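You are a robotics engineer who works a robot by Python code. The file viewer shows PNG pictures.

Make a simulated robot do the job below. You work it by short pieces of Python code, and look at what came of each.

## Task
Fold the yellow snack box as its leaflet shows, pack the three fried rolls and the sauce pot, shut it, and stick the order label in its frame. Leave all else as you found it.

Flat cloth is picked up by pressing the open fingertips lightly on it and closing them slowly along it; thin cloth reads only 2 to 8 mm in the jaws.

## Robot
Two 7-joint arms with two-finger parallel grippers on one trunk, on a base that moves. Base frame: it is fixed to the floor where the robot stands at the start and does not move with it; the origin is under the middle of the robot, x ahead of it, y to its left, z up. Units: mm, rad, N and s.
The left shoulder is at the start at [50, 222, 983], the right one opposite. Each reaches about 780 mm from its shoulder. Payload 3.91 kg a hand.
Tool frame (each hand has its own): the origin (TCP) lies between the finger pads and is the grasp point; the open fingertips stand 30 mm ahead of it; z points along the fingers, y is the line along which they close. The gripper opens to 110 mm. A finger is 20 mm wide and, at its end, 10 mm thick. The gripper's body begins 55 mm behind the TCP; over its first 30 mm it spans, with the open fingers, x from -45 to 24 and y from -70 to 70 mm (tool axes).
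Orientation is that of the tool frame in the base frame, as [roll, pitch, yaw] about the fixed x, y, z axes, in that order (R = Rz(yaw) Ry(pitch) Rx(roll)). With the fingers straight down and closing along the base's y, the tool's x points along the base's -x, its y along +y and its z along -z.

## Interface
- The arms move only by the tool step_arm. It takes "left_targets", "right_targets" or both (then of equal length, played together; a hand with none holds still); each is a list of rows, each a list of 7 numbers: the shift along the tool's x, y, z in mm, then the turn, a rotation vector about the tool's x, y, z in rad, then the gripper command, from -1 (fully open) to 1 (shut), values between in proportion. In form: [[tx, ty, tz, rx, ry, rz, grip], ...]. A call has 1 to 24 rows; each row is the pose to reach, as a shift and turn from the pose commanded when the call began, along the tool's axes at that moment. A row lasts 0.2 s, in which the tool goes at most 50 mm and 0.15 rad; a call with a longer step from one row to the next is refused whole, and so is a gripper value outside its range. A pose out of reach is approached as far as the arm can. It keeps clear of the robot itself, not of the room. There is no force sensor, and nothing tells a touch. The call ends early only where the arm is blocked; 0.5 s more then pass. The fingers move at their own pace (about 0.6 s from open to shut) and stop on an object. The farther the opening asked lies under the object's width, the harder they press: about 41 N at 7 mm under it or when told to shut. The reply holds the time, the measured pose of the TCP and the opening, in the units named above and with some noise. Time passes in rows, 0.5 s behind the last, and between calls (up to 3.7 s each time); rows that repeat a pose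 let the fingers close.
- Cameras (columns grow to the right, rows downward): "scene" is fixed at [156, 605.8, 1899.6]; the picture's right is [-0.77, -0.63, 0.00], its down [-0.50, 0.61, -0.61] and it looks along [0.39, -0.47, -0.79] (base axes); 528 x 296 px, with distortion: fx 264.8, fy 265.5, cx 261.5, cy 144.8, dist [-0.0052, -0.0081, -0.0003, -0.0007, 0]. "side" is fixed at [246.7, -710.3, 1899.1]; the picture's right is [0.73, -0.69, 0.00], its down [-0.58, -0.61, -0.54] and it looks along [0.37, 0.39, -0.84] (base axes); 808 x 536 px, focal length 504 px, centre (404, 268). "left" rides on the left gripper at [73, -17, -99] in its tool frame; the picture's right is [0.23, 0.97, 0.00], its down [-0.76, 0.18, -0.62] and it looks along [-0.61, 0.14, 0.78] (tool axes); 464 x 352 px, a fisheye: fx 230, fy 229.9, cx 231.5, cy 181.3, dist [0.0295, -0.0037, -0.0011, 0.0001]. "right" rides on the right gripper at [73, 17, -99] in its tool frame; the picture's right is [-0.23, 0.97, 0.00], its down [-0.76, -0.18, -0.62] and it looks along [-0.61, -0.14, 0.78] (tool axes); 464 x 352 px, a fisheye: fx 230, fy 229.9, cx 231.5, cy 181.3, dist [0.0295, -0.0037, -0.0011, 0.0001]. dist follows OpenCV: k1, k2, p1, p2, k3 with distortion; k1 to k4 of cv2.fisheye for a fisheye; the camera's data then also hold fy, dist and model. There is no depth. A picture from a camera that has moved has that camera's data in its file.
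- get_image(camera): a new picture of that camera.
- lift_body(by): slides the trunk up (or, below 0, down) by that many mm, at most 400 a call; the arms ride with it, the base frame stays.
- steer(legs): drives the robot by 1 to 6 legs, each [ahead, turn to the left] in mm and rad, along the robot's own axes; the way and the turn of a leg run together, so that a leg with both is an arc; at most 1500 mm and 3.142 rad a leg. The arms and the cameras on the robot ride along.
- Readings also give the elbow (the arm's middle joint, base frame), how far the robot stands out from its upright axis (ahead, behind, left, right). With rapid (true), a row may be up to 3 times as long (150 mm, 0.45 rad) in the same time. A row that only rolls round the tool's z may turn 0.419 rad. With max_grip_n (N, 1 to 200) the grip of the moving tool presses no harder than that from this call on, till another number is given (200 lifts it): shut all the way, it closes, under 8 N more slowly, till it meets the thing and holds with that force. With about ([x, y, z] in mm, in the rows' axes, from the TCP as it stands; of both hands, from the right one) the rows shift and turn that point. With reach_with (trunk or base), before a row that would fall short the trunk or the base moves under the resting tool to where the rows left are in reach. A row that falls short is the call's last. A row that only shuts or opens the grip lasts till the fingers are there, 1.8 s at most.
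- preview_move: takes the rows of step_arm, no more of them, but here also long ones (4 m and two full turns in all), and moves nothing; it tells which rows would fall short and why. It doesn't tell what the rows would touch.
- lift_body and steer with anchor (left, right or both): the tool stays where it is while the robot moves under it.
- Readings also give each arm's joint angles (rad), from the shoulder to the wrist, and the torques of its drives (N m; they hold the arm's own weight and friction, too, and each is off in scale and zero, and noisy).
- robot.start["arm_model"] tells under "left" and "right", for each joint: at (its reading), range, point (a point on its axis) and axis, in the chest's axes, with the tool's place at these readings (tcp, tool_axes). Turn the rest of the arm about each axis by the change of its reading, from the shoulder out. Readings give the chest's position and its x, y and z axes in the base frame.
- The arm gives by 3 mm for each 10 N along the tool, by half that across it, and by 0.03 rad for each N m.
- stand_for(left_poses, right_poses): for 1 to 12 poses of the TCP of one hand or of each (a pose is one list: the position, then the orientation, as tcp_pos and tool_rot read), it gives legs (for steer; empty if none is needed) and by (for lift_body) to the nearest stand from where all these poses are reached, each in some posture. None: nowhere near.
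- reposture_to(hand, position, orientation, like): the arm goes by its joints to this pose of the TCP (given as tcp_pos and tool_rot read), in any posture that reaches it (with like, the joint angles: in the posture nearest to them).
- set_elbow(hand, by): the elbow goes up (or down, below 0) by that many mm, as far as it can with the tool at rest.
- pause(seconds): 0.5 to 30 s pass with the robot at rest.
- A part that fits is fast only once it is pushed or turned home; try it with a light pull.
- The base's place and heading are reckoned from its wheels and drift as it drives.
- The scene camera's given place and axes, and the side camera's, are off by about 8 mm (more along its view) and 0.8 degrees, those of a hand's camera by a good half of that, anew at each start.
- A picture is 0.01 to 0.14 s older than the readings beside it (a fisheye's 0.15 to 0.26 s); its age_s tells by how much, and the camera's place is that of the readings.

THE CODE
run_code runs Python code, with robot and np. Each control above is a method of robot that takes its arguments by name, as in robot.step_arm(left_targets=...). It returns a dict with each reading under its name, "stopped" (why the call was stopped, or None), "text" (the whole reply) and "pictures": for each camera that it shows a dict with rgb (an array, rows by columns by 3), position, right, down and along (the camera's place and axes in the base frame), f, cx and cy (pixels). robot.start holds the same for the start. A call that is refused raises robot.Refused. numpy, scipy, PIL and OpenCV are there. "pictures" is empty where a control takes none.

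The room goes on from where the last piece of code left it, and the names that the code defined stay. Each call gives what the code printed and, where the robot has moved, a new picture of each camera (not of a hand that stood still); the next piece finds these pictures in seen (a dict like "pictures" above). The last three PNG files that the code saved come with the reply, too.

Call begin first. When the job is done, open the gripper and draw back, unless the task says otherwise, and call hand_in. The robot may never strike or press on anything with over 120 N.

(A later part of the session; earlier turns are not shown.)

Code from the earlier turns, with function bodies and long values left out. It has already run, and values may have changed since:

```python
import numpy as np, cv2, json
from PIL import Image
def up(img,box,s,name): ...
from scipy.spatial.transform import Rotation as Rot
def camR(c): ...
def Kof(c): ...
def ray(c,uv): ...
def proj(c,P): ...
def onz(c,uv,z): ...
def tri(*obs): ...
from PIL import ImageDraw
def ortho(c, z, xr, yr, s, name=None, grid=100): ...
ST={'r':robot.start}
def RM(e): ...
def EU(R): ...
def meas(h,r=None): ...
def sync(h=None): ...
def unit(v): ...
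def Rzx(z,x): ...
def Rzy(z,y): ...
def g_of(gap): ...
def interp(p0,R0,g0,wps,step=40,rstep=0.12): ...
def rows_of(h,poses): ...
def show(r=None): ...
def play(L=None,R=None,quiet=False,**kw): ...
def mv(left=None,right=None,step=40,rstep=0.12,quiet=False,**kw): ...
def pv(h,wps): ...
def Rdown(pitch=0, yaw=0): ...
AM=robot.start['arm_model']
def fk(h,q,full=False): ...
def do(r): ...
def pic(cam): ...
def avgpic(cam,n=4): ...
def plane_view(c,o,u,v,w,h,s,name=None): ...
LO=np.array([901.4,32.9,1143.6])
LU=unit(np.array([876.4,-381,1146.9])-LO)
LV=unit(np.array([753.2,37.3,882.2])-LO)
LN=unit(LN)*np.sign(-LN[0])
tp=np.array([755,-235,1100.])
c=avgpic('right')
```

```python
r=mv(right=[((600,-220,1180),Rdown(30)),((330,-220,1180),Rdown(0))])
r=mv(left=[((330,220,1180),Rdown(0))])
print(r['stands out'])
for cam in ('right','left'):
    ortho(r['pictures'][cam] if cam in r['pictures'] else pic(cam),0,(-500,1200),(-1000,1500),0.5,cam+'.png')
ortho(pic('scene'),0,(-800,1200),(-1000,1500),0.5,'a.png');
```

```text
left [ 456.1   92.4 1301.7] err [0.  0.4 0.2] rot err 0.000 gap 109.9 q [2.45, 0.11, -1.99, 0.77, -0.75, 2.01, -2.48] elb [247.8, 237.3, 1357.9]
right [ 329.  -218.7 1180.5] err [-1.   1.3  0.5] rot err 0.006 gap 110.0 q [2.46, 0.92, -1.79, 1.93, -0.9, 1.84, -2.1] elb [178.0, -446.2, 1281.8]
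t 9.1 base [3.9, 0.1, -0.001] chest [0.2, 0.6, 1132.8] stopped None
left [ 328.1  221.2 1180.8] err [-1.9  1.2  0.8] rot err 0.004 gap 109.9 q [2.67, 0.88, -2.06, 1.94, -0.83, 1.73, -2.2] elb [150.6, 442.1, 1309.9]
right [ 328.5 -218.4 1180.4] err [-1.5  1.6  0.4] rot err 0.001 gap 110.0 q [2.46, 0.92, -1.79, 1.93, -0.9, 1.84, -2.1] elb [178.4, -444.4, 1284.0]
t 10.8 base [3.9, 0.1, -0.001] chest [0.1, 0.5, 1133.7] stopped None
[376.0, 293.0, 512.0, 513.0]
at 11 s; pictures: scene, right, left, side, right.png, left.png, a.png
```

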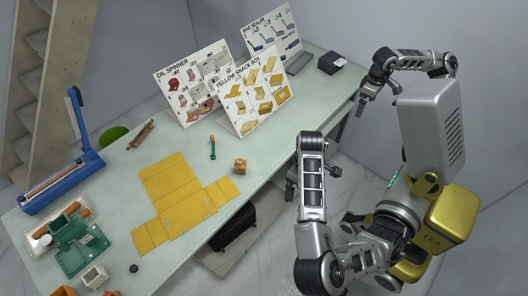

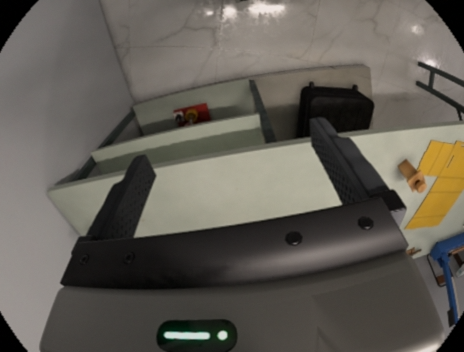

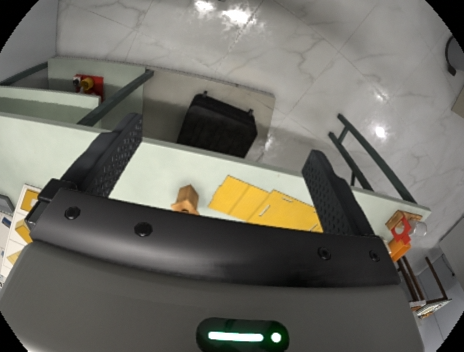

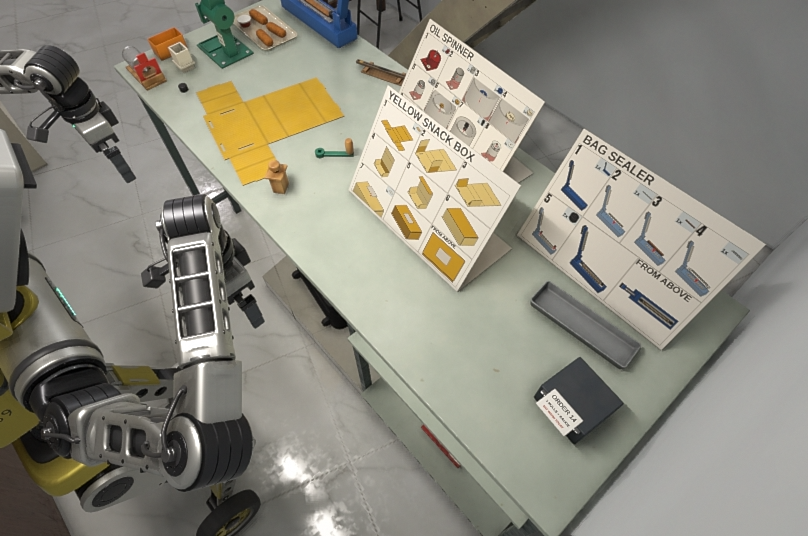

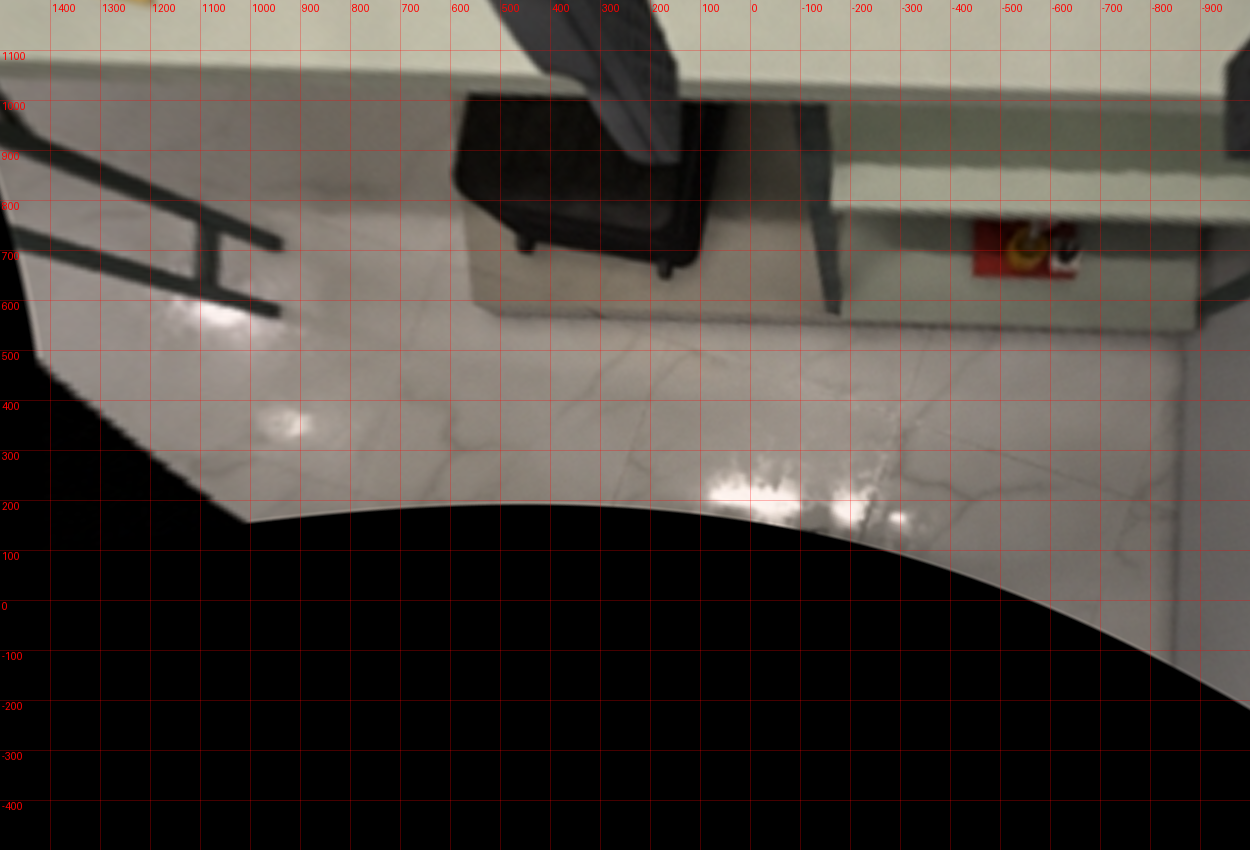

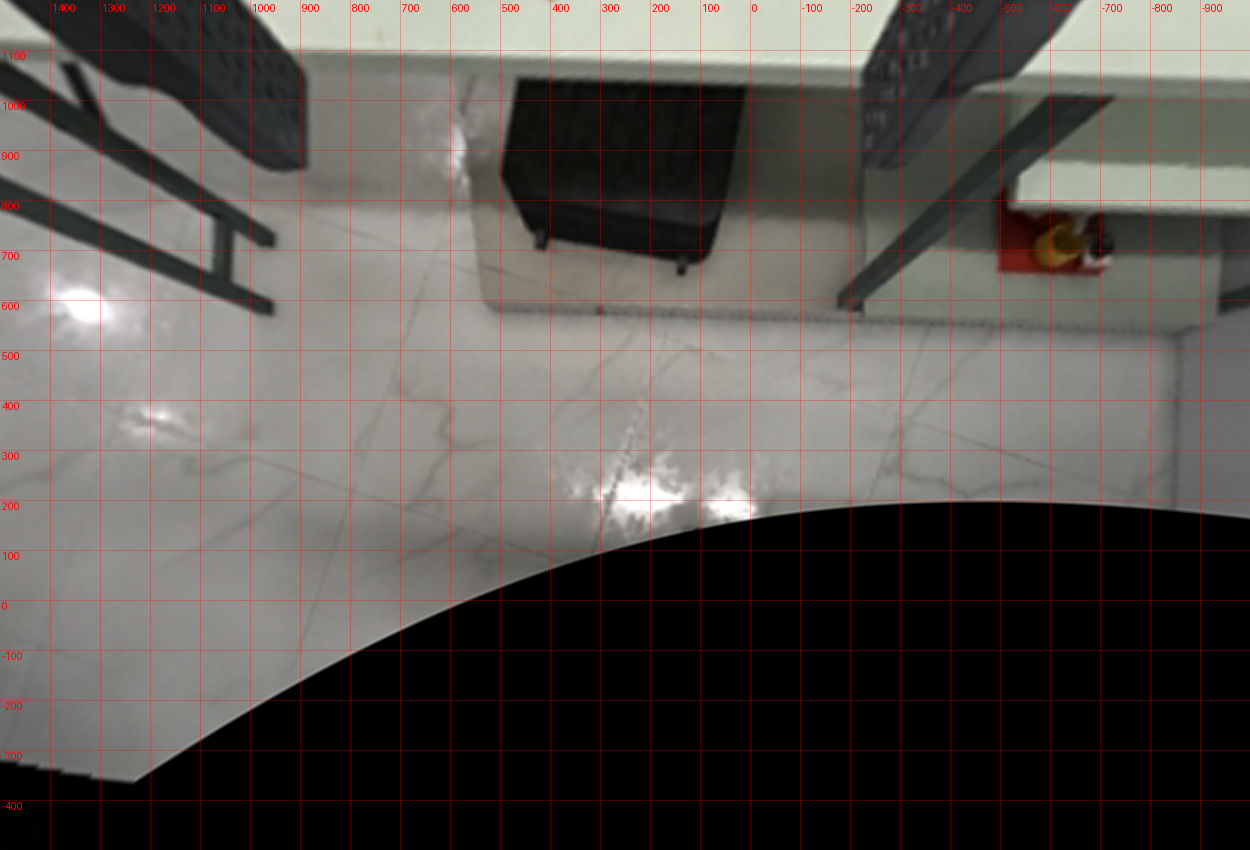

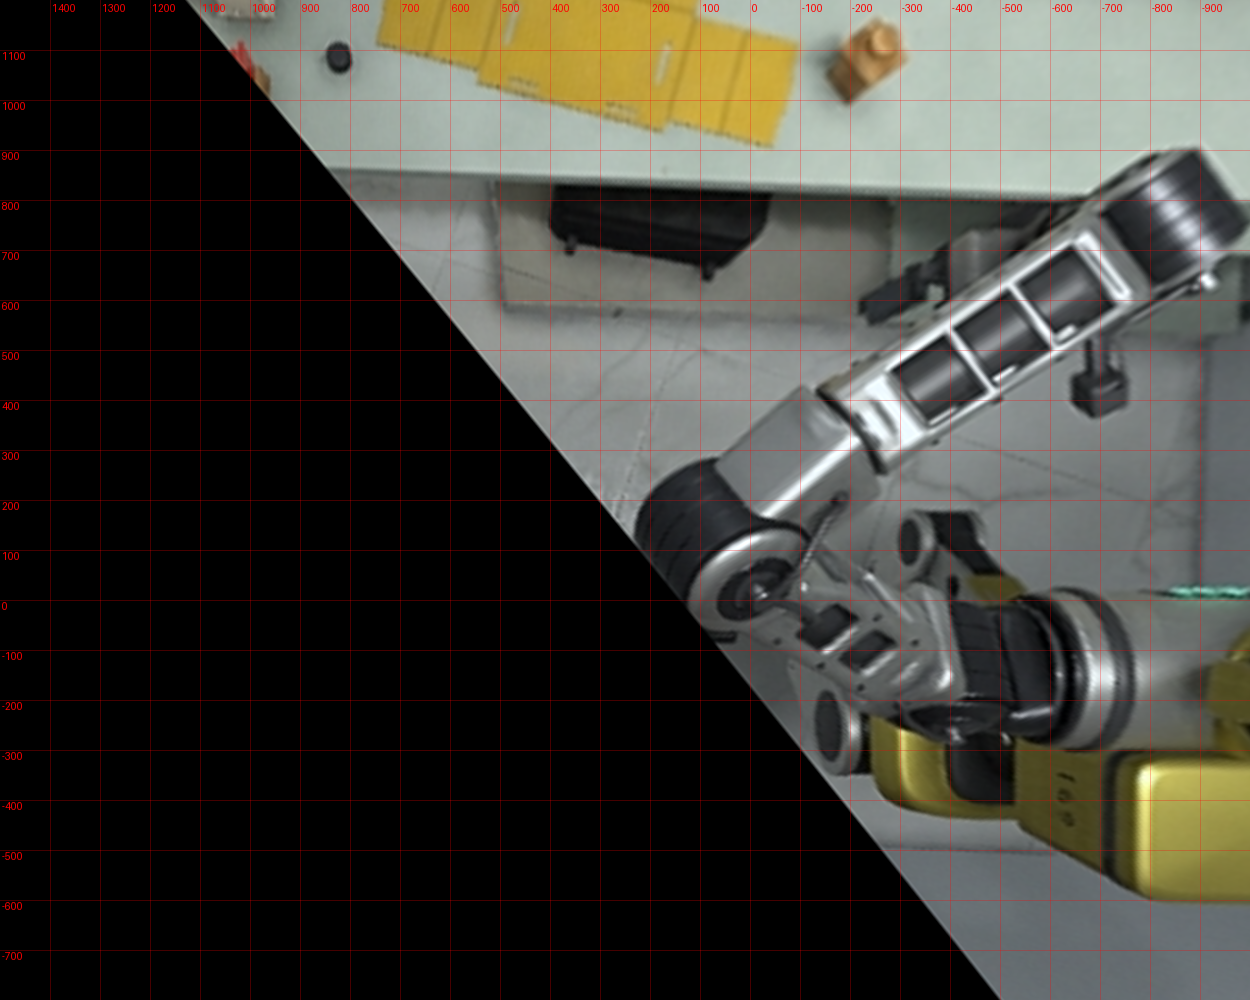

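```python
a=np.arctan2(470,130); d=np.hypot(470,130)
r=robot.steer(legs=[[50,0],[0,float(a)],[float(d),0],[0,float(-a-0.03)]]); print(r['text']); do(r);
```

```text
time: 20.7
left_tcp_pos: [519.5, 683.4, 1179.9]
left_tool_rot: [-3.141, -0.001, 3.133]
left_finger_gap: 109.9
left_joint angles: [2.669, 0.883, -2.061, 1.936, -0.827, 1.737, -2.196]
left_joint torques: [5.95, -3.47, 3.64, -3.45, 0.13, -0.1, 0.26]
left_elbow: [348.0, 903.9, 1312.0]
right_tcp_pos: [516.7, 243.9, 1180.0]
right_tool_rot: [-3.139, -0.001, 3.132]
right_finger_gap: 110.0
right_joint angles: [2.452, 0.92, -1.792, 1.93, -0.899, 1.84, -2.098]
right_joint torques: [8.0, -3.93, 3.91, -3.49, -0.01, -0.04, -0.08]
right_elbow: [364.4, 15.5, 1280.4]
trunk travel left (down, up): [-376.0, 107.0]
robot x, y, heading: [192.9, 466.0, -0.008]
stands out: [376.0, 293.0, 512.0, 513.0]
chest position: [188.7, 464.9, 1133.9]
chest axes: [[1.0, -0.0096, 0.0], [0.0096, 1.0, -0.0002], [0.0, 0.0002, 1.0]]
left [ 519.5  683.4 1179.9] err [0. 0. 0.] rot err 0.000 gap 109.9 q [2.67, 0.88, -2.06, 1.94, -0.83, 1.74, -2.2] elb [348.0, 903.9, 1312.0]
right [ 516.7  243.9 1180. ] err [0. 0. 0.] rot err 0.000 gap 110.0 q [2.45, 0.92, -1.79, 1.93, -0.9, 1.84, -2.1] elb [364.4, 15.5, 1280.4]
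t 20.7 base [192.9, 466.0, -0.008] chest [188.7, 464.9, 1133.9] stopped None
at 21 s; pictures: scene, right, left, side
```

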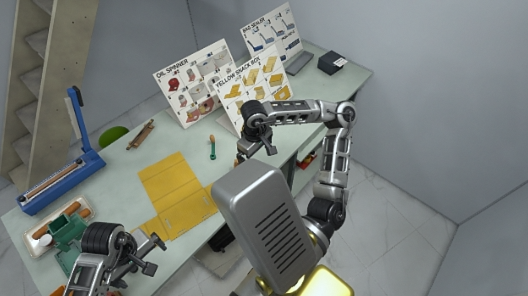

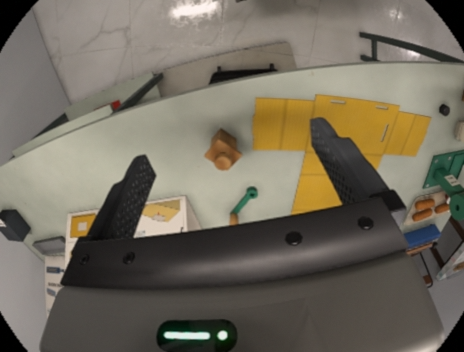

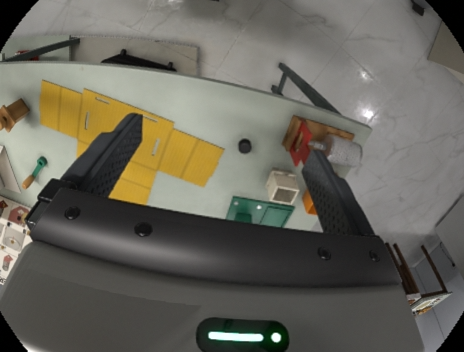

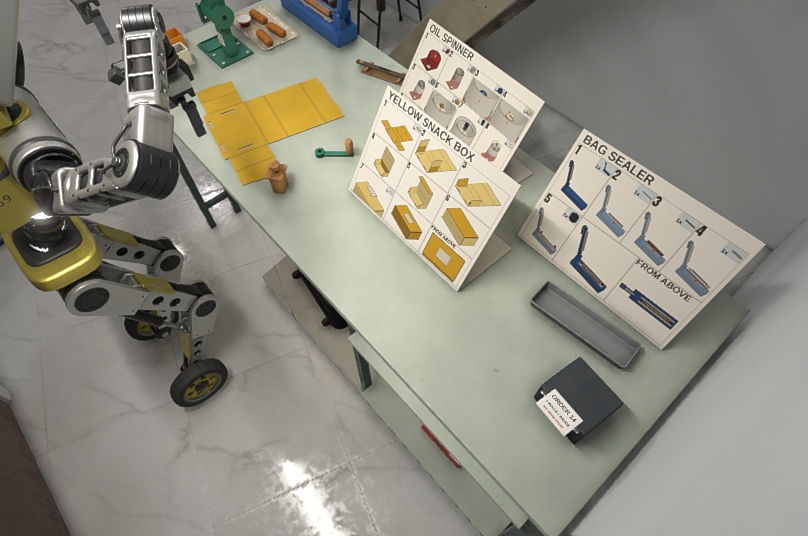

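```python
V={}
r=mv(right=[((660,430,1100),Rdown(0,-14)),((670,440,980),Rdown(0,-14))])
V['a']=avgpic('right')
ortho(V['a'],872,(500,900),(200,720),2.6,'a.png',50);
```

```text
left [ 519.5  683.1 1180.1] err [ 0.  -0.3  0.2] rot err 0.000 gap 109.9 q [2.67, 0.88, -2.06, 1.94, -0.83, 1.74, -2.2] elb [344.8, 906.3, 1312.3]
right [668.9 438.5 983. ] err [-1.1 -1.5  3. ] rot err 0.005 gap 110.0 q [1.94, 0.18, -1.98, 1.38, -1.13, 1.33, -1.84] elb [515.8, 200.1, 1232.8]
t 23.3 base [192.9, 466.0, -0.008] chest [188.6, 464.7, 1134.3] stopped None
at 23 s; pictures: scene, right, side, a.png
```

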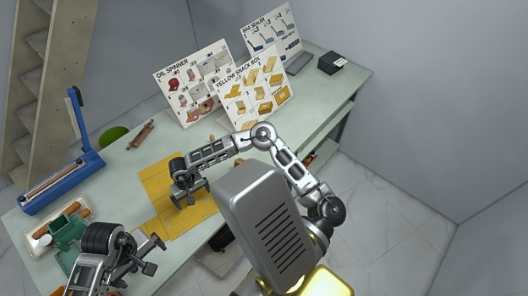

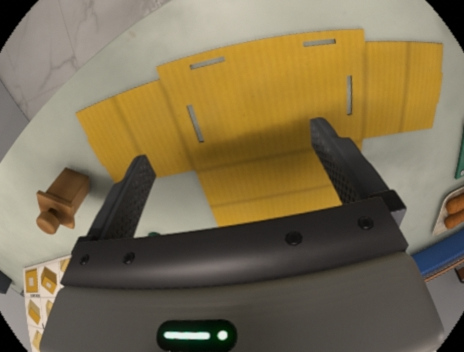

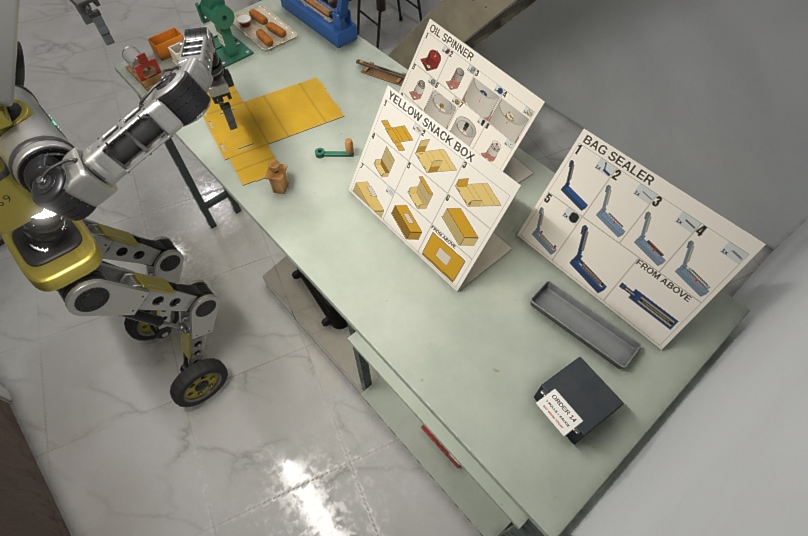

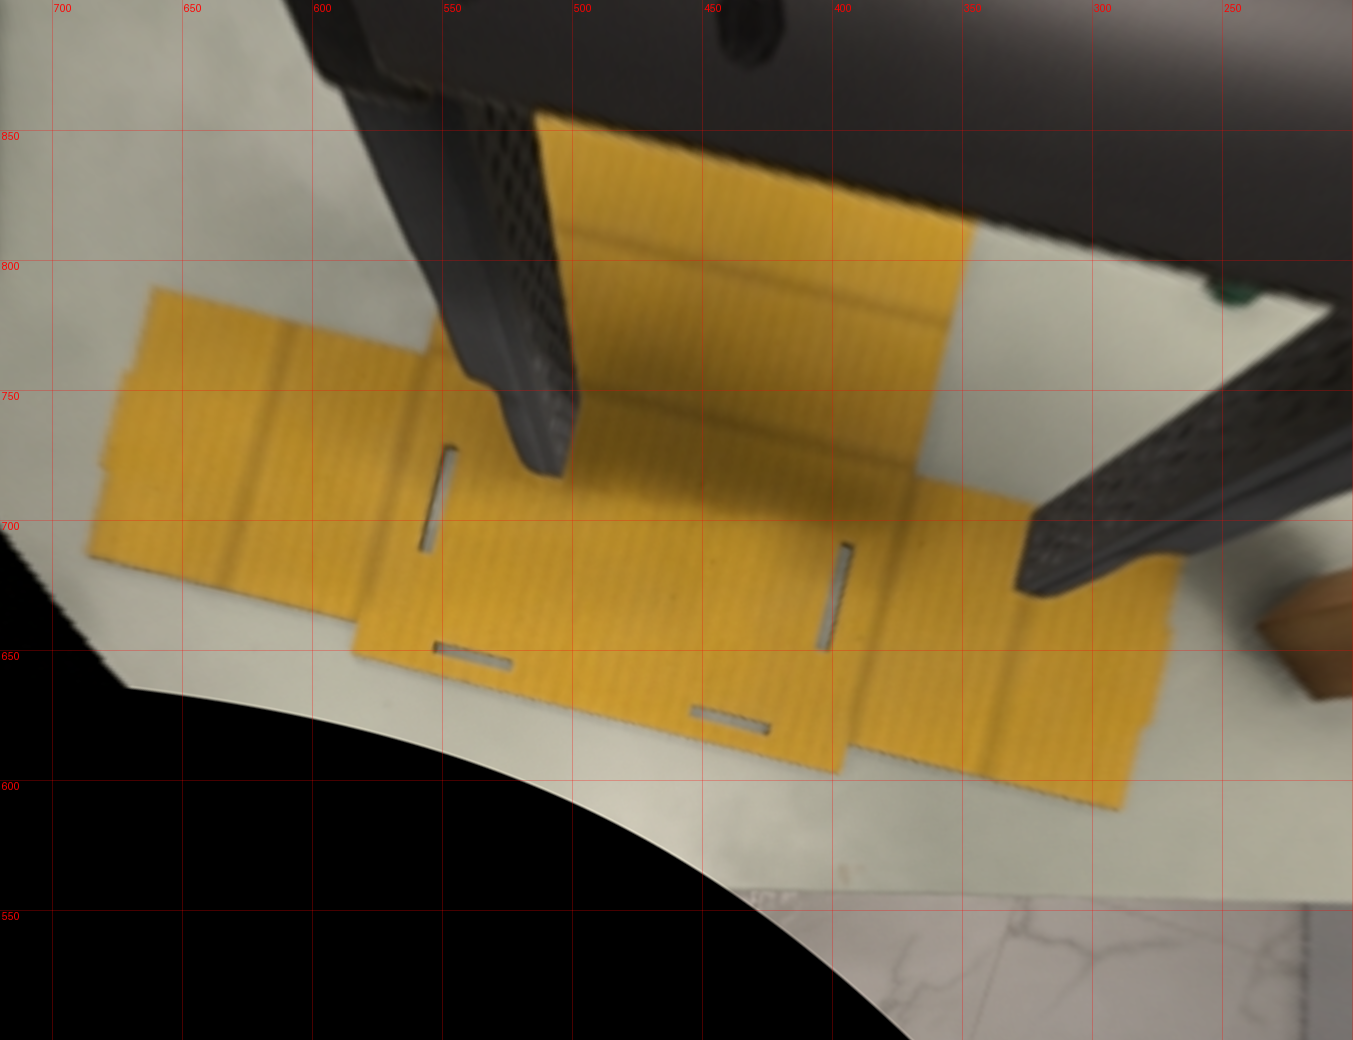

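```python
def Rtool(pitch=0,yaw=0,roll=0):
    # roll: lean of the fingers toward +y (deg) about heading axis
    return Rot.from_euler('z',yaw,degrees=True).as_matrix()@Rot.from_euler('x',roll,degrees=True).as_matrix()@Rdown(pitch,0)
views={'b':((740,430,1000),Rtool(20,-14)),'c':((660,330,1010),Rtool(0,25,20)),'d':((640,470,1000),Rtool(15,-45,-10)),'e':((600,440,960),Rtool(35,-10)),'f':((720,430,1030),Rtool(-10,10))}
for k,w in views.items(): pv('right',[w])
for k,w in views.items():
    r=mv(right=[w,(None,None,None,2)],quiet=True)
    V[k]=avgpic('right'); V[k]['hand']='right'; V[k]['tool']=meas('right')
def mosaic(ims,cols,name,s=1.5):
    ims=[cv2.resize(i,None,fx=s,fy=s,interpolation=cv2.INTER_CUBIC) for i in ims]
    while len(ims)%cols: ims.append(np.zeros_like(ims[0]))
    Image.fromarray(np.vstack([np.hstack(ims[i:i+cols]) for i in range(0,len(ims),cols)])).save(name)
mosaic([V[k]['rgb'] for k in 'abcdef'],3,'a.png',1.1)
show()
```

```text
every row is in reach
every row is in reach
every row is in reach
every row is in reach
every row is in reach
left [ 519.3  682.  1180.4] err [-0.2 -1.4  0.5] rot err 0.000 gap 109.9 q [2.67, 0.88, -2.06, 1.94, -0.83, 1.74, -2.2] elb [344.2, 902.1, 1309.8]
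right [ 719.9  430.9 1029.4] err [-0.1  0.9 -0.6] rot err 0.006 gap 110.0 q [1.9, -0.02, -1.99, 0.78, -0.95, 1.67, -2.61] elb [521.9, 258.3, 1220.7]
t 33.5 base [192.9, 466.0, -0.008] chest [188.5, 464.6, 1134.0] stopped None
at 34 s; pictures: scene, right, side, a.png
```

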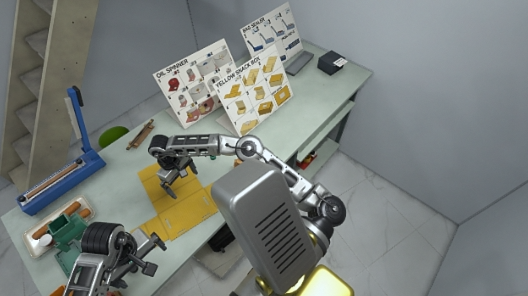

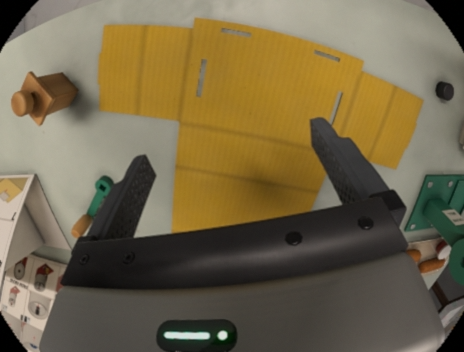

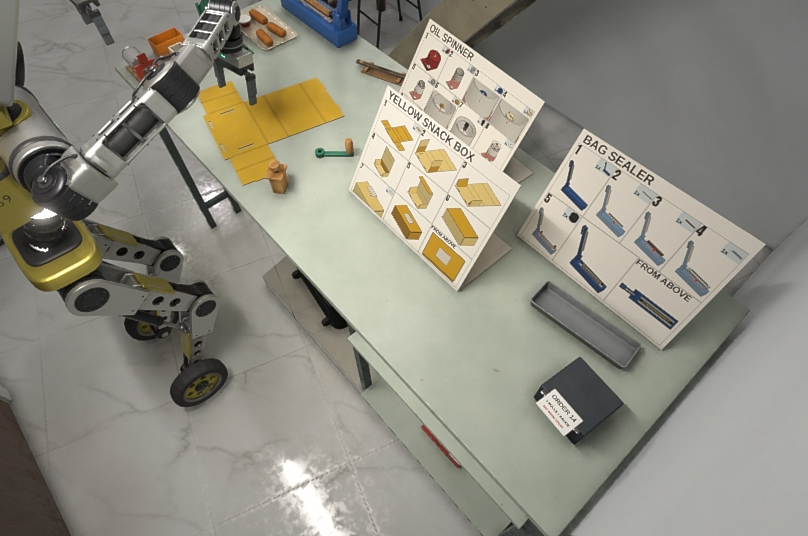

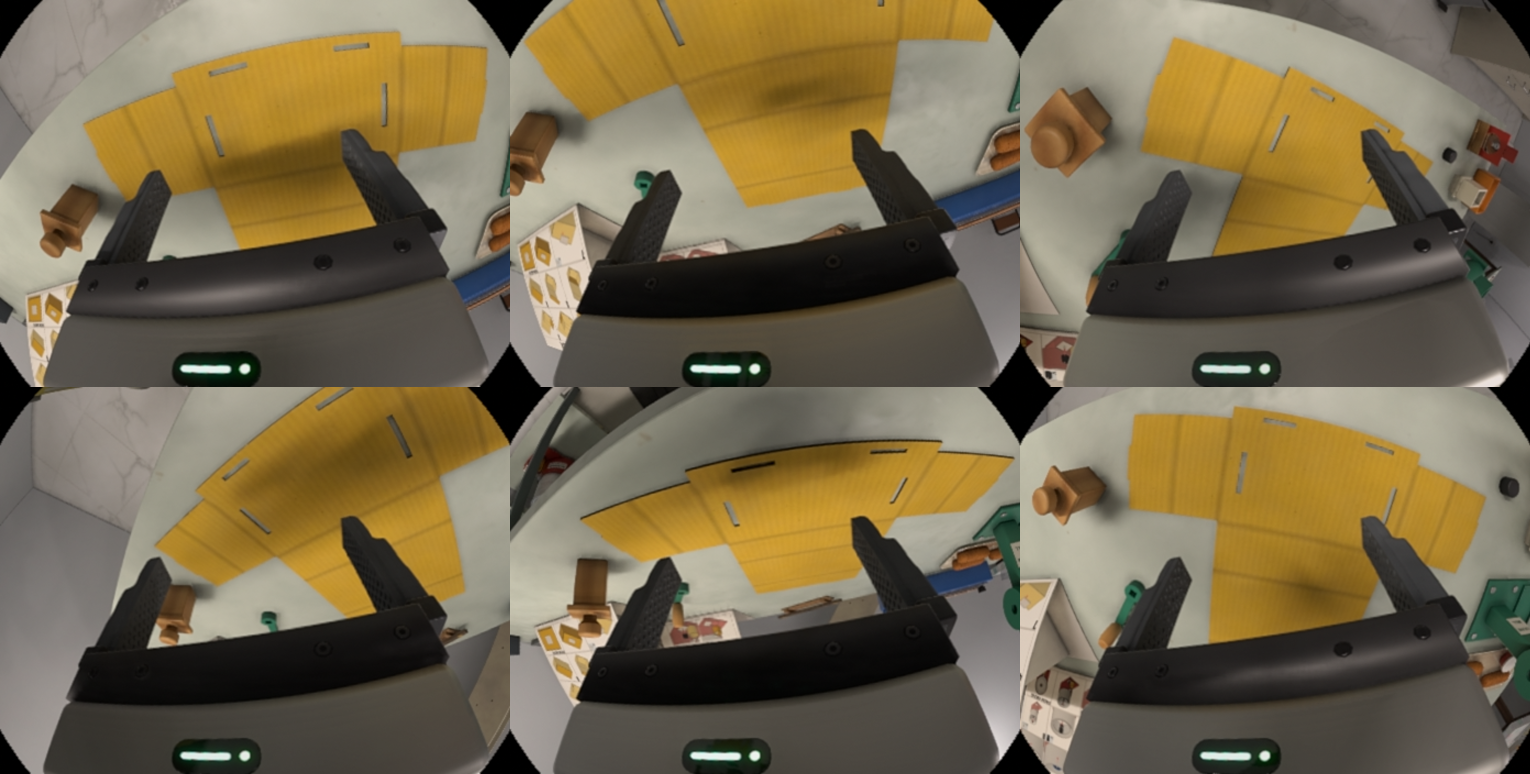

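```python
V['a']['hand']='right'
mv(right=[((600,330,1100),Rtool(0,0)),((520,230,1100),Rtool(0,0))],quiet=True)
views={'g':((650,480,1000),Rtool(0,-10)),'h':((720,470,1000),Rtool(20,-14)),'i':((650,560,1000),Rtool(0,-40,-15)),'j':((640,440,1000),Rtool(10,25,5)),'k':((600,470,960),Rtool(35,-14)),'l':((710,470,1040),Rtool(-10,-20))}
mv(left=[((600,520,1120),Rtool(0,0))],quiet=True)
for k,w in views.items(): pv('left',[w])
for k,w in views.items():
    r=mv(left=[w,(None,None,None,2)],quiet=True)
    V[k]=avgpic('left'); V[k]['hand']='left'
mosaic([V[k]['rgb'] for k in 'ghijkl'],3,'a.png',1.1)
show()
```

```text
every row is in reach
every row is in reach
every row is in reach
every row is in reach
every row is in reach
every row is in reach
left [ 710.1  466.8 1039. ] err [ 0.1 -3.2 -1. ] rot err 0.005 gap 109.9 q [1.94, -0.08, -2.04, 0.78, -0.9, 1.68, -2.74] elb [520.0, 641.6, 1229.9]
right [ 518.9  231.3 1101.3] err [-1.1  1.3  1.3] rot err 0.003 gap 110.0 q [2.52, 1.0, -2.09, 2.12, -1.0, 1.6, -2.16] elb [343.9, -1.9, 1271.8]
t 48.5 base [192.9, 466.0, -0.008] chest [190.5, 464.1, 1133.2] stopped None
at 49 s; pictures: scene, right, left, side, a.png
```

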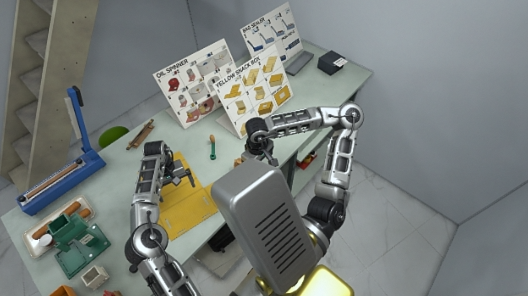

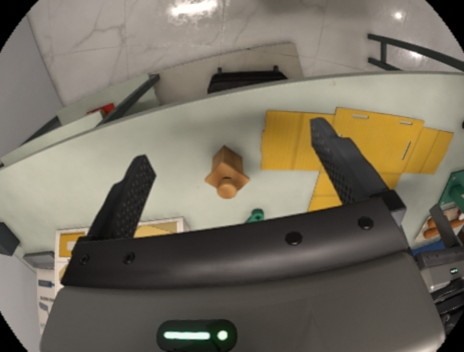

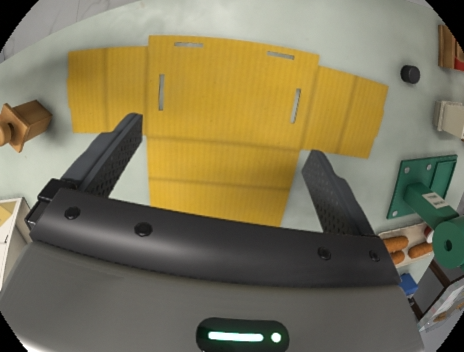

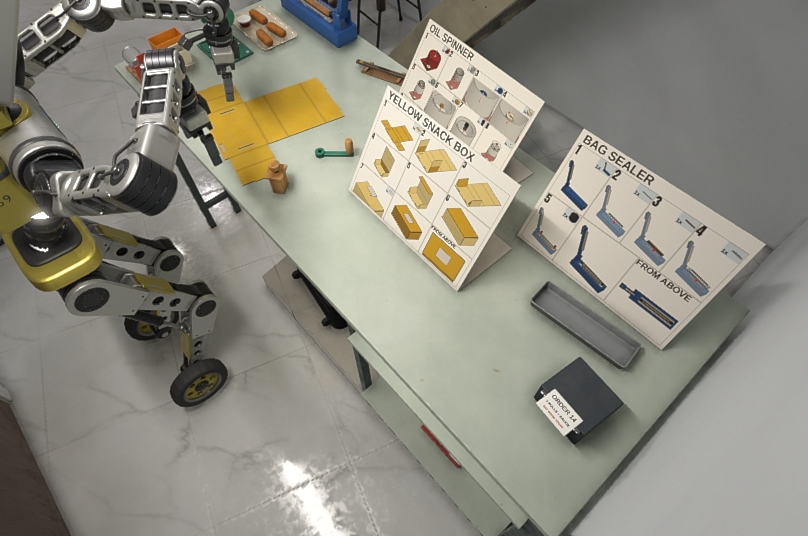

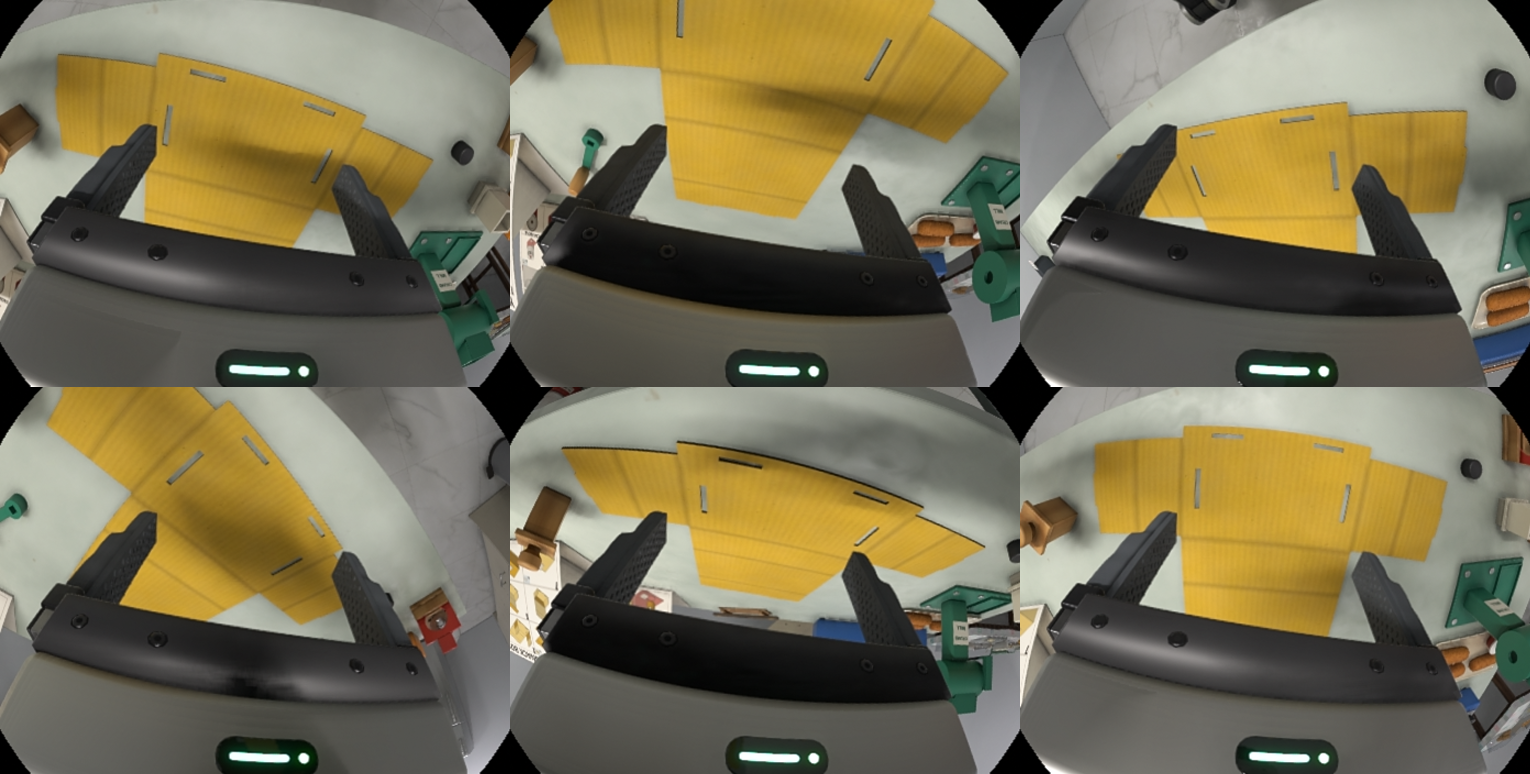

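```python
from scipy.optimize import least_squares
from scipy import ndimage as ndi
def yellow_edge(c,dark=75):
    im=c['rgb'].astype(np.float32)
    big=cv2.resize(im,None,fx=4,fy=4,interpolation=cv2.INTER_CUBIC)
    R_,G_,B_=big[...,0],big[...,1],big[...,2]
    y=((R_+G_)/2-B_)/((R_+G_)/2+10)
    m=((y>0.42)&(G_>0.62*R_)&(G_<0.95*R_)&(R_>50)).astype(np.uint8)
    n,lab,st,_=cv2.connectedComponentsWithStats(m); keep=[i for i in range(1,n) if st[i,4]>16*600]
    m=np.isin(lab,keep).astype(np.uint8)
    cs,_=cv2.findContours(m,cv2.RETR_LIST,cv2.CHAIN_APPROX_NONE)
    pts=np.vstack([k[::5,0] for k in cs if len(k)>40]).astype(float)
    mn=ndi.minimum_filter(big.max(2),size=21)
    ok=(mn[pts[:,1].astype(int),pts[:,0].astype(int)]>dark)&(pts[:,1]>12)&(pts[:,0]>12)&(pts[:,0]<big.shape[1]-12)
    return (pts[ok]+0.5)/4-0.5
CAL={'left':np.zeros(6),'right':np.zeros(6)}
def fixcam(c,x):
    Rc=camR(c); d=dict(c); R2=Rot.from_rotvec(x[3:]*1e-3).as_matrix()@Rc
    d['position']=c['position']+Rc.T@x[:3]; d['right'],d['down'],d['along']=R2; return d
E={k:yellow_edge(V[k]) for k in V}
names=['hw','Df','lip','wing','tab','tw','uc','L','ftab','fv','fw','sv','sw','sl','fsu','fsw','fsl','wb']
g0=dict(hw=103,Df=115,lip=12,wing=115,tab=3,tw=19,uc=-57,L=235,ftab=3,fv=53,fw=14,sv=82,sw=3,sl=21,fsu=-117,fsw=3,fsl=16,wb=0)
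def outline(g):
    # u: toward back, 0 at back crease; v: left
    hw,Df,lip,w=g['hw'],g['Df'],g['lip'],g['hw']+g['wing']
    half=[(-Df-lip,0),(-Df-lip,hw),(-Df,hw),(-Df,w),(g['uc']-g['tw'],w),(g['uc']-g['tw'],w+g['tab']),(g['uc']+g['tw'],w+g['tab']),(g['uc']+g['tw'],w),(g['wb'],w),(g['wb'],hw),(g['L'],hw),(g['L'],g['fv']+g['fw']),(g['L']+g['ftab'],g['fv']+g['fw']),(g['L']+g['ftab'],g['fv']-g['fw']),(g['L'],g['fv']-g['fw']),(g['L'],0)]
    segs=[(half[i],half[i+1]) for i in range(len(half)-1)]
    for (u,v,a,b) in ((g['uc'],g['sv'],g['sl'],g['sw']),(g['fsu'],g['fv'],g['fsw'],g['fsl'])):
        q=[(u-a,v-b),(u-a,v+b),(u+a,v+b),(u+a,v-b)]; segs+=[(q[i],q[(i+1)%4]) for i in range(4)]
    return np.array(segs,float)
def segd(P2,segs):
    a=segs[:,0]; d=segs[:,1]-a
    t=np.clip(((P2[:,None]-a)*d).sum(2)/np.maximum((d*d).sum(1),1e-9),0,1)
    return np.linalg.norm(P2[:,None]-a-t[...,None]*d,axis=2).min(1)
RAYS={k:ray(V[k],E[k])@camR(V[k]).T for k in V}
def res(x):
    g=dict(zip(names,x[4:4+len(names)])); g['wb']=0; segs=outline(g); out=[]
    cal={'right':x[-12:-6],'left':x[-6:]}
    for k in V:
        c=fixcam(V[k],cal[V[k]['hand']]); v=RAYS[k]@camR(c); t=(x[3]-c['position'][2])/v[:,2]; Pw=c['position']+v*t[:,None]
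        q=(Pw[:,:2]-x[:2])@np.array([[np.cos(x[2]),-np.sin(x[2])],[np.sin(x[2]),np.cos(x[2])]])
        q[:,1]=abs(q[:,1]); out.append(segd(q,segs)*230/t*np.sqrt(-v[:,2]))
    out.append(x[-12:]/np.tile([3,3,3,6,6,6],2))
    return np.concatenate(out)
x0=np.r_[745,460,np.radians(-13.8),860,[g0[n] for n in names],np.zeros(12)]
for fs in (8,2,0.7):
    s=least_squares(res,x0,loss='cauchy',f_scale=fs,x_scale=np.r_[1,1,.003,np.ones(len(x0)-3)],max_nfev=40); x0=s.x
    print(fs,np.median(abs(s.fun)),x0[:2],np.degrees(x0[2]),x0[3],{n:round(v,1) for n,v in zip(names,x0[4:])},x0[-12:])
```

```text
8 0.5498838091114704 [751.5 462. ] -14.03658745949497 859.3908208901223 {'hw': np.float64(105.5), 'Df': np.float64(116.3), 'lip': np.float64(13.7), 'wing': np.float64(119.7), 'tab': np.float64(3.2), 'tw': np.float64(19.1), 'uc': np.float64(-58.1), 'L': np.float64(249.4), 'ftab': np.float64(3.4), 'fv': np.float64(55.3), 'fw': np.float64(14.6), 'sv': np.float64(85.6), 'sw': np.float64(3.1), 'sl': np.float64(22.8), 'fsu': np.float64(-124.0), 'fsw': np.float64(5.2), 'fsl': np.float64(15.8), 'wb': np.float64(5110.9)} [-0.9 -1.  -4.4  7.5 -5.8 -8.6  2.1 -0.4  0.4  4.6  0.1 -3.7]
2 0.48357774456123725 [751.6 461.9] -14.055721018878813 859.4039923141638 {'hw': np.float64(105.5), 'Df': np.float64(116.2), 'lip': np.float64(13.6), 'wing': np.float64(118.4), 'tab': np.float64(3.3), 'tw': np.float64(20.8), 'uc': np.float64(-58.1), 'L': np.float64(249.1), 'ftab': np.float64(3.5), 'fv': np.float64(55.2), 'fw': np.float64(14.8), 'sv': np.float64(85.6), 'sw': np.float64(3.1), 'sl': np.float64(22.8), 'fsu': np.float64(-123.3), 'fsw': np.float64(5.8), 'fsl': np.float64(15.4), 'wb': np.float64(1180403.2)} [ 0.7 -0.9 -4.7  7.9 -0.6 -6.6  3.1 -0.2  0.9  3.6  4.  -2.5]
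0.7 0.41680542012774047 [751.6 461.3] -13.978595931585733 859.8943167998262 {'hw': np.float64(105.4), 'Df': np.float64(115.9), 'lip': np.float64(13.5), 'wing': np.float64(118.1), 'tab': np.float64(3.3), 'tw': np.float64(20.7), 'uc': np.float64(-58.0), 'L': np.float64(248.1), 'ftab': np.float64(3.6), 'fv': np.float64(55.2), 'fw': np.float64(15.4), 'sv': np.float64(85.5), 'sw': np.float64(3.0), 'sl': np.float64(22.7), 'fsu': np.float64(-122.2), 'fsw': np.float64(6.0), 'fsl': np.float64(15.7), 'wb': np.float64(25234675425.6)} [-0.1 -0.6 -4.3  7.7 -1.8 -6.4  2.1  0.2  1.2  3.1  3.2 -2.3]
at 49 s; pictures: none, as the robot has not moved
```

```python
x0[4+names.index('fsu')]=-119.5; x0[4+names.index('fsw')]=3; x0[4+names.index('wb')]=0
keys=list(V)
def res2(x):
    xx=x[:len(x0)]; pv_=x[len(x0):].reshape(-1,6)
    g=dict(zip(names,xx[4:4+len(names)])); g['wb']=0; segs=outline(g); out=[]
    cal={'right':xx[-12:-6],'left':xx[-6:]}
    for i,k in enumerate(keys):
        c=fixcam(V[k],cal[V[k]['hand']]+pv_[i]); v=RAYS[k][::2]@camR(c); t=(x[3]-c['position'][2])/v[:,2]; Pw=c['position']+v*t[:,None]
        q=(Pw[:,:2]-x[:2])@np.array([[np.cos(x[2]),-np.sin(x[2])],[np.sin(x[2]),np.cos(x[2])]])
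        q[:,1]=abs(q[:,1]); d=segd(q,segs)*230/t*np.sqrt(-v[:,2]); out.append(np.sqrt(np.log1p((d/0.5)**2))*0.4)
    out.append(xx[-12:]/np.tile([3,3,3,6,6,6],2)); out.append((pv_/[.4,.4,.4,1.2,1.2,1.2]).ravel()); out.append([xx[4+names.index('wb')]])
    return np.concatenate(out)
s=least_squares(res2,np.r_[x0,np.zeros(6*len(keys))],x_scale=np.r_[1,1,.003,np.ones(len(x0)-3+6*len(keys))],max_nfev=25)
x1=s.x[:len(x0)]; print(np.median(abs(s.fun)),x1[:2],np.degrees(x1[2]),x1[3],{n:round(float(v),1) for n,v in zip(names,x1[4:])},x1[-12:]); print(s.x[len(x0):].reshape(-1,6))
CAL={'right':x1[-12:-6].copy(),'left':x1[-6:].copy()}; G=dict(zip(names,x1[4:]))
def boxview(c,B,ur,vr,s,name=None,grid=20,z=None):
    th=B[2]; eu=np.array([np.cos(th),np.sin(th),0]); ev=np.array([-np.sin(th),np.cos(th),0])
    o=np.array([B[0],B[1],B[3] if z is None else z])+eu*ur[1]+ev*vr[1]
    im=Image.fromarray(plane_view(c,o,-ev,-eu,vr[1]-vr[0],ur[1]-ur[0],s)); d=ImageDraw.Draw(im,'RGBA')
    for x in np.arange(np.ceil(ur[0]/grid)*grid,ur[1],grid):
        r=(ur[1]-x)*s; d.line([(0,r),(im.width,r)],fill=(0,0,255,40)); d.text((2,r),str(int(x)),fill=(0,0,255,255))
    for y in np.arange(np.ceil(vr[0]/grid)*grid,vr[1],grid):
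        r=(vr[1]-y)*s; d.line([(r,0),(r,im.height)],fill=(0,0,255,40)); d.text((r+2,2),str(int(y)),fill=(0,0,255,255))
    if name: im.save(name)
    return im
B=x1[:4].copy()
boxview(fixcam(V['l'],CAL['left']),B,(-160,160),(-250,250),2.8,'a.png'); boxview(fixcam(V['h'],CAL['left']),B,(-60,280),(-200,200),2.8,'b.png');
```

```text
0.14279084113666649 [752.2 462.2] -13.945902408108383 860.0211795026157 {'hw': 105.6, 'Df': 116.5, 'lip': 13.4, 'wing': 118.3, 'tab': 3.3, 'tw': 21.5, 'uc': -58.5, 'L': 249.2, 'ftab': 3.2, 'fv': 55.5, 'fw': 16.2, 'sv': 85.7, 'sw': 3.1, 'sl': 22.6, 'fsu': -119.3, 'fsw': 2.7, 'fsl': 16.6, 'wb': 0.0} [ 0.8 -0.4 -4.9  8.4 -2.3 -5.2  3.3  0.9  0.6  2.4  3.2 -1. ]
[[-0.6  0.4 -1.1  0.3 -0.3  0.6]
 [ 0.  -0.4 -0.  -1.1  0.   0.8]
 [-0.1 -0.   0.   0.4  0.5 -0.6]
 [ 0.6  0.3  0.5  0.9 -1.5  0.3]
 [ 0.1 -0.1 -0.1 -0.1 -0.4  0.7]
 [ 0.  -0.2  0.7 -0.   1.7 -2. ]
 [ 0.7 -0.4 -0.  -1.  -1.7 -0.4]
 [ 0.1  0.7 -0.2  1.3 -0.3 -0.1]
 [ 0.1 -0.5  0.2 -1.1  0.   0.5]
 [-0.7  0.3 -0.1  0.5  1.1  1. ]
 [-0.  -0.  -0.1  0.4 -0.  -0.5]
 [-0.1 -0.1  0.3  0.   1.  -0.5]]
at 49 s; pictures: a.png, b.png
```

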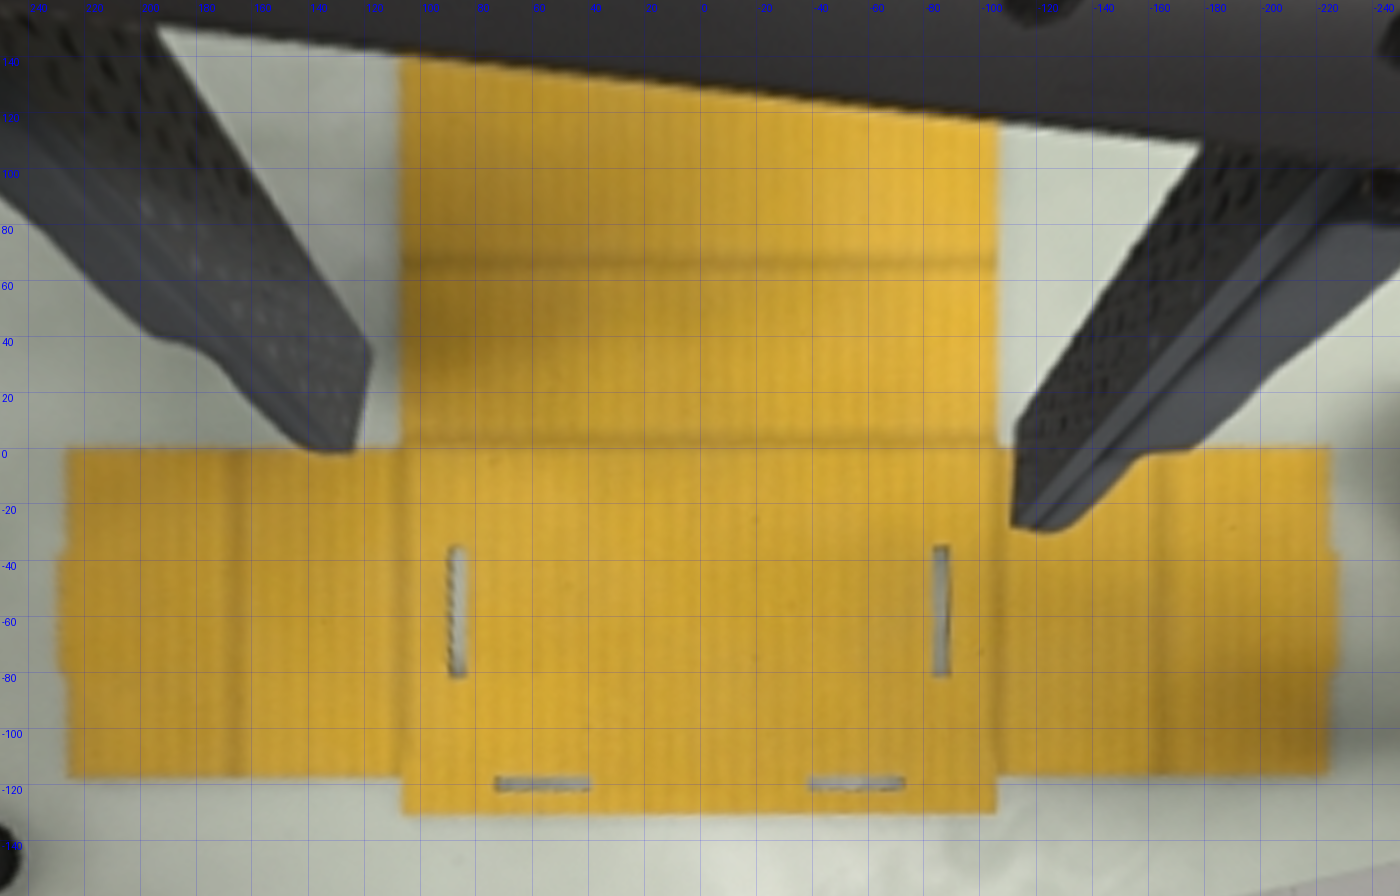

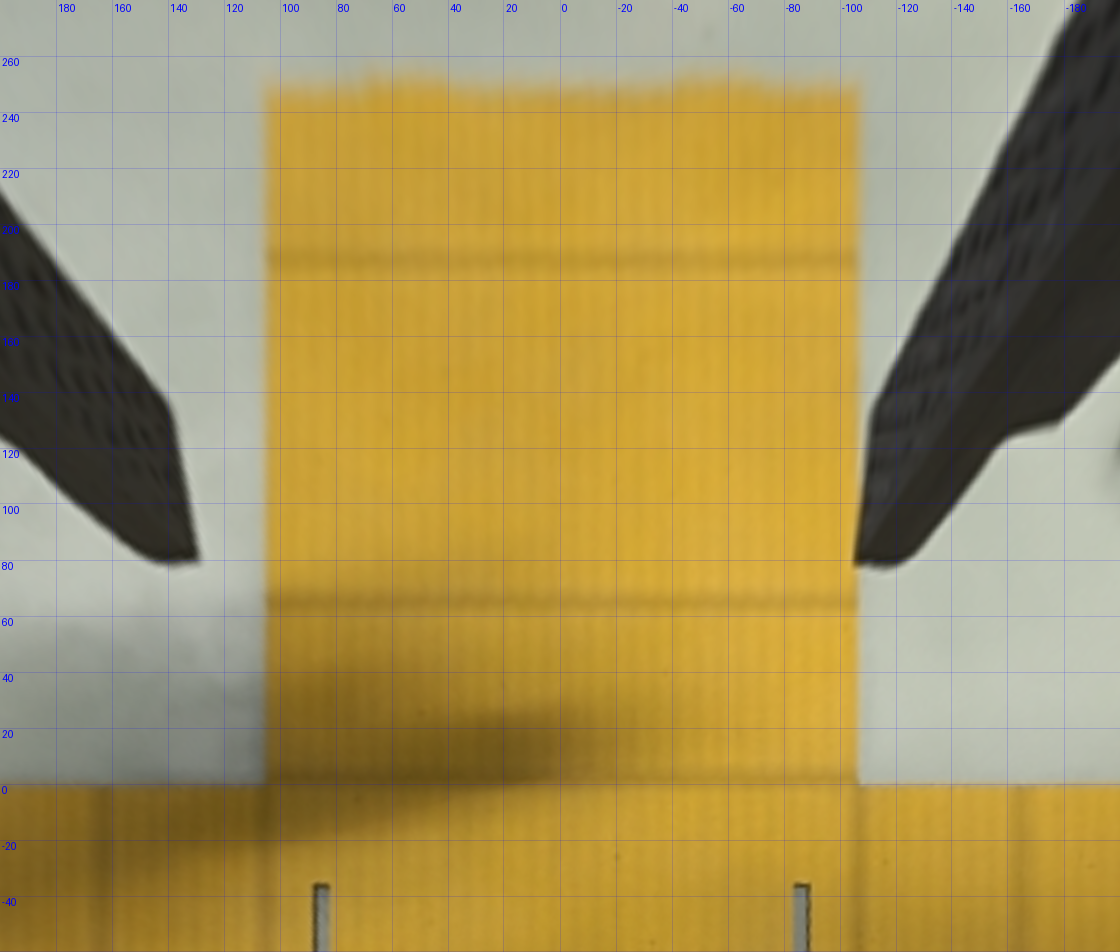

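```python
ZT=857.0
def cpic(h,n=4):
    c=avgpic(h,n); return fixcam(c,CAL[h]) if h in CAL else c
mv(left=[((600,520,1150),Rtool(10,0))],quiet=True)
c=cpic('left'); ortho(c,ZT,(450,1100),(50,1000),1.5,'a.png',50)
c2=cpic('right'); ortho(c2,ZT,(450,1100),(-200,750),1.5,'b.png',50);
```

```text
at 50 s; pictures: scene, left, side, a.png, b.png
```

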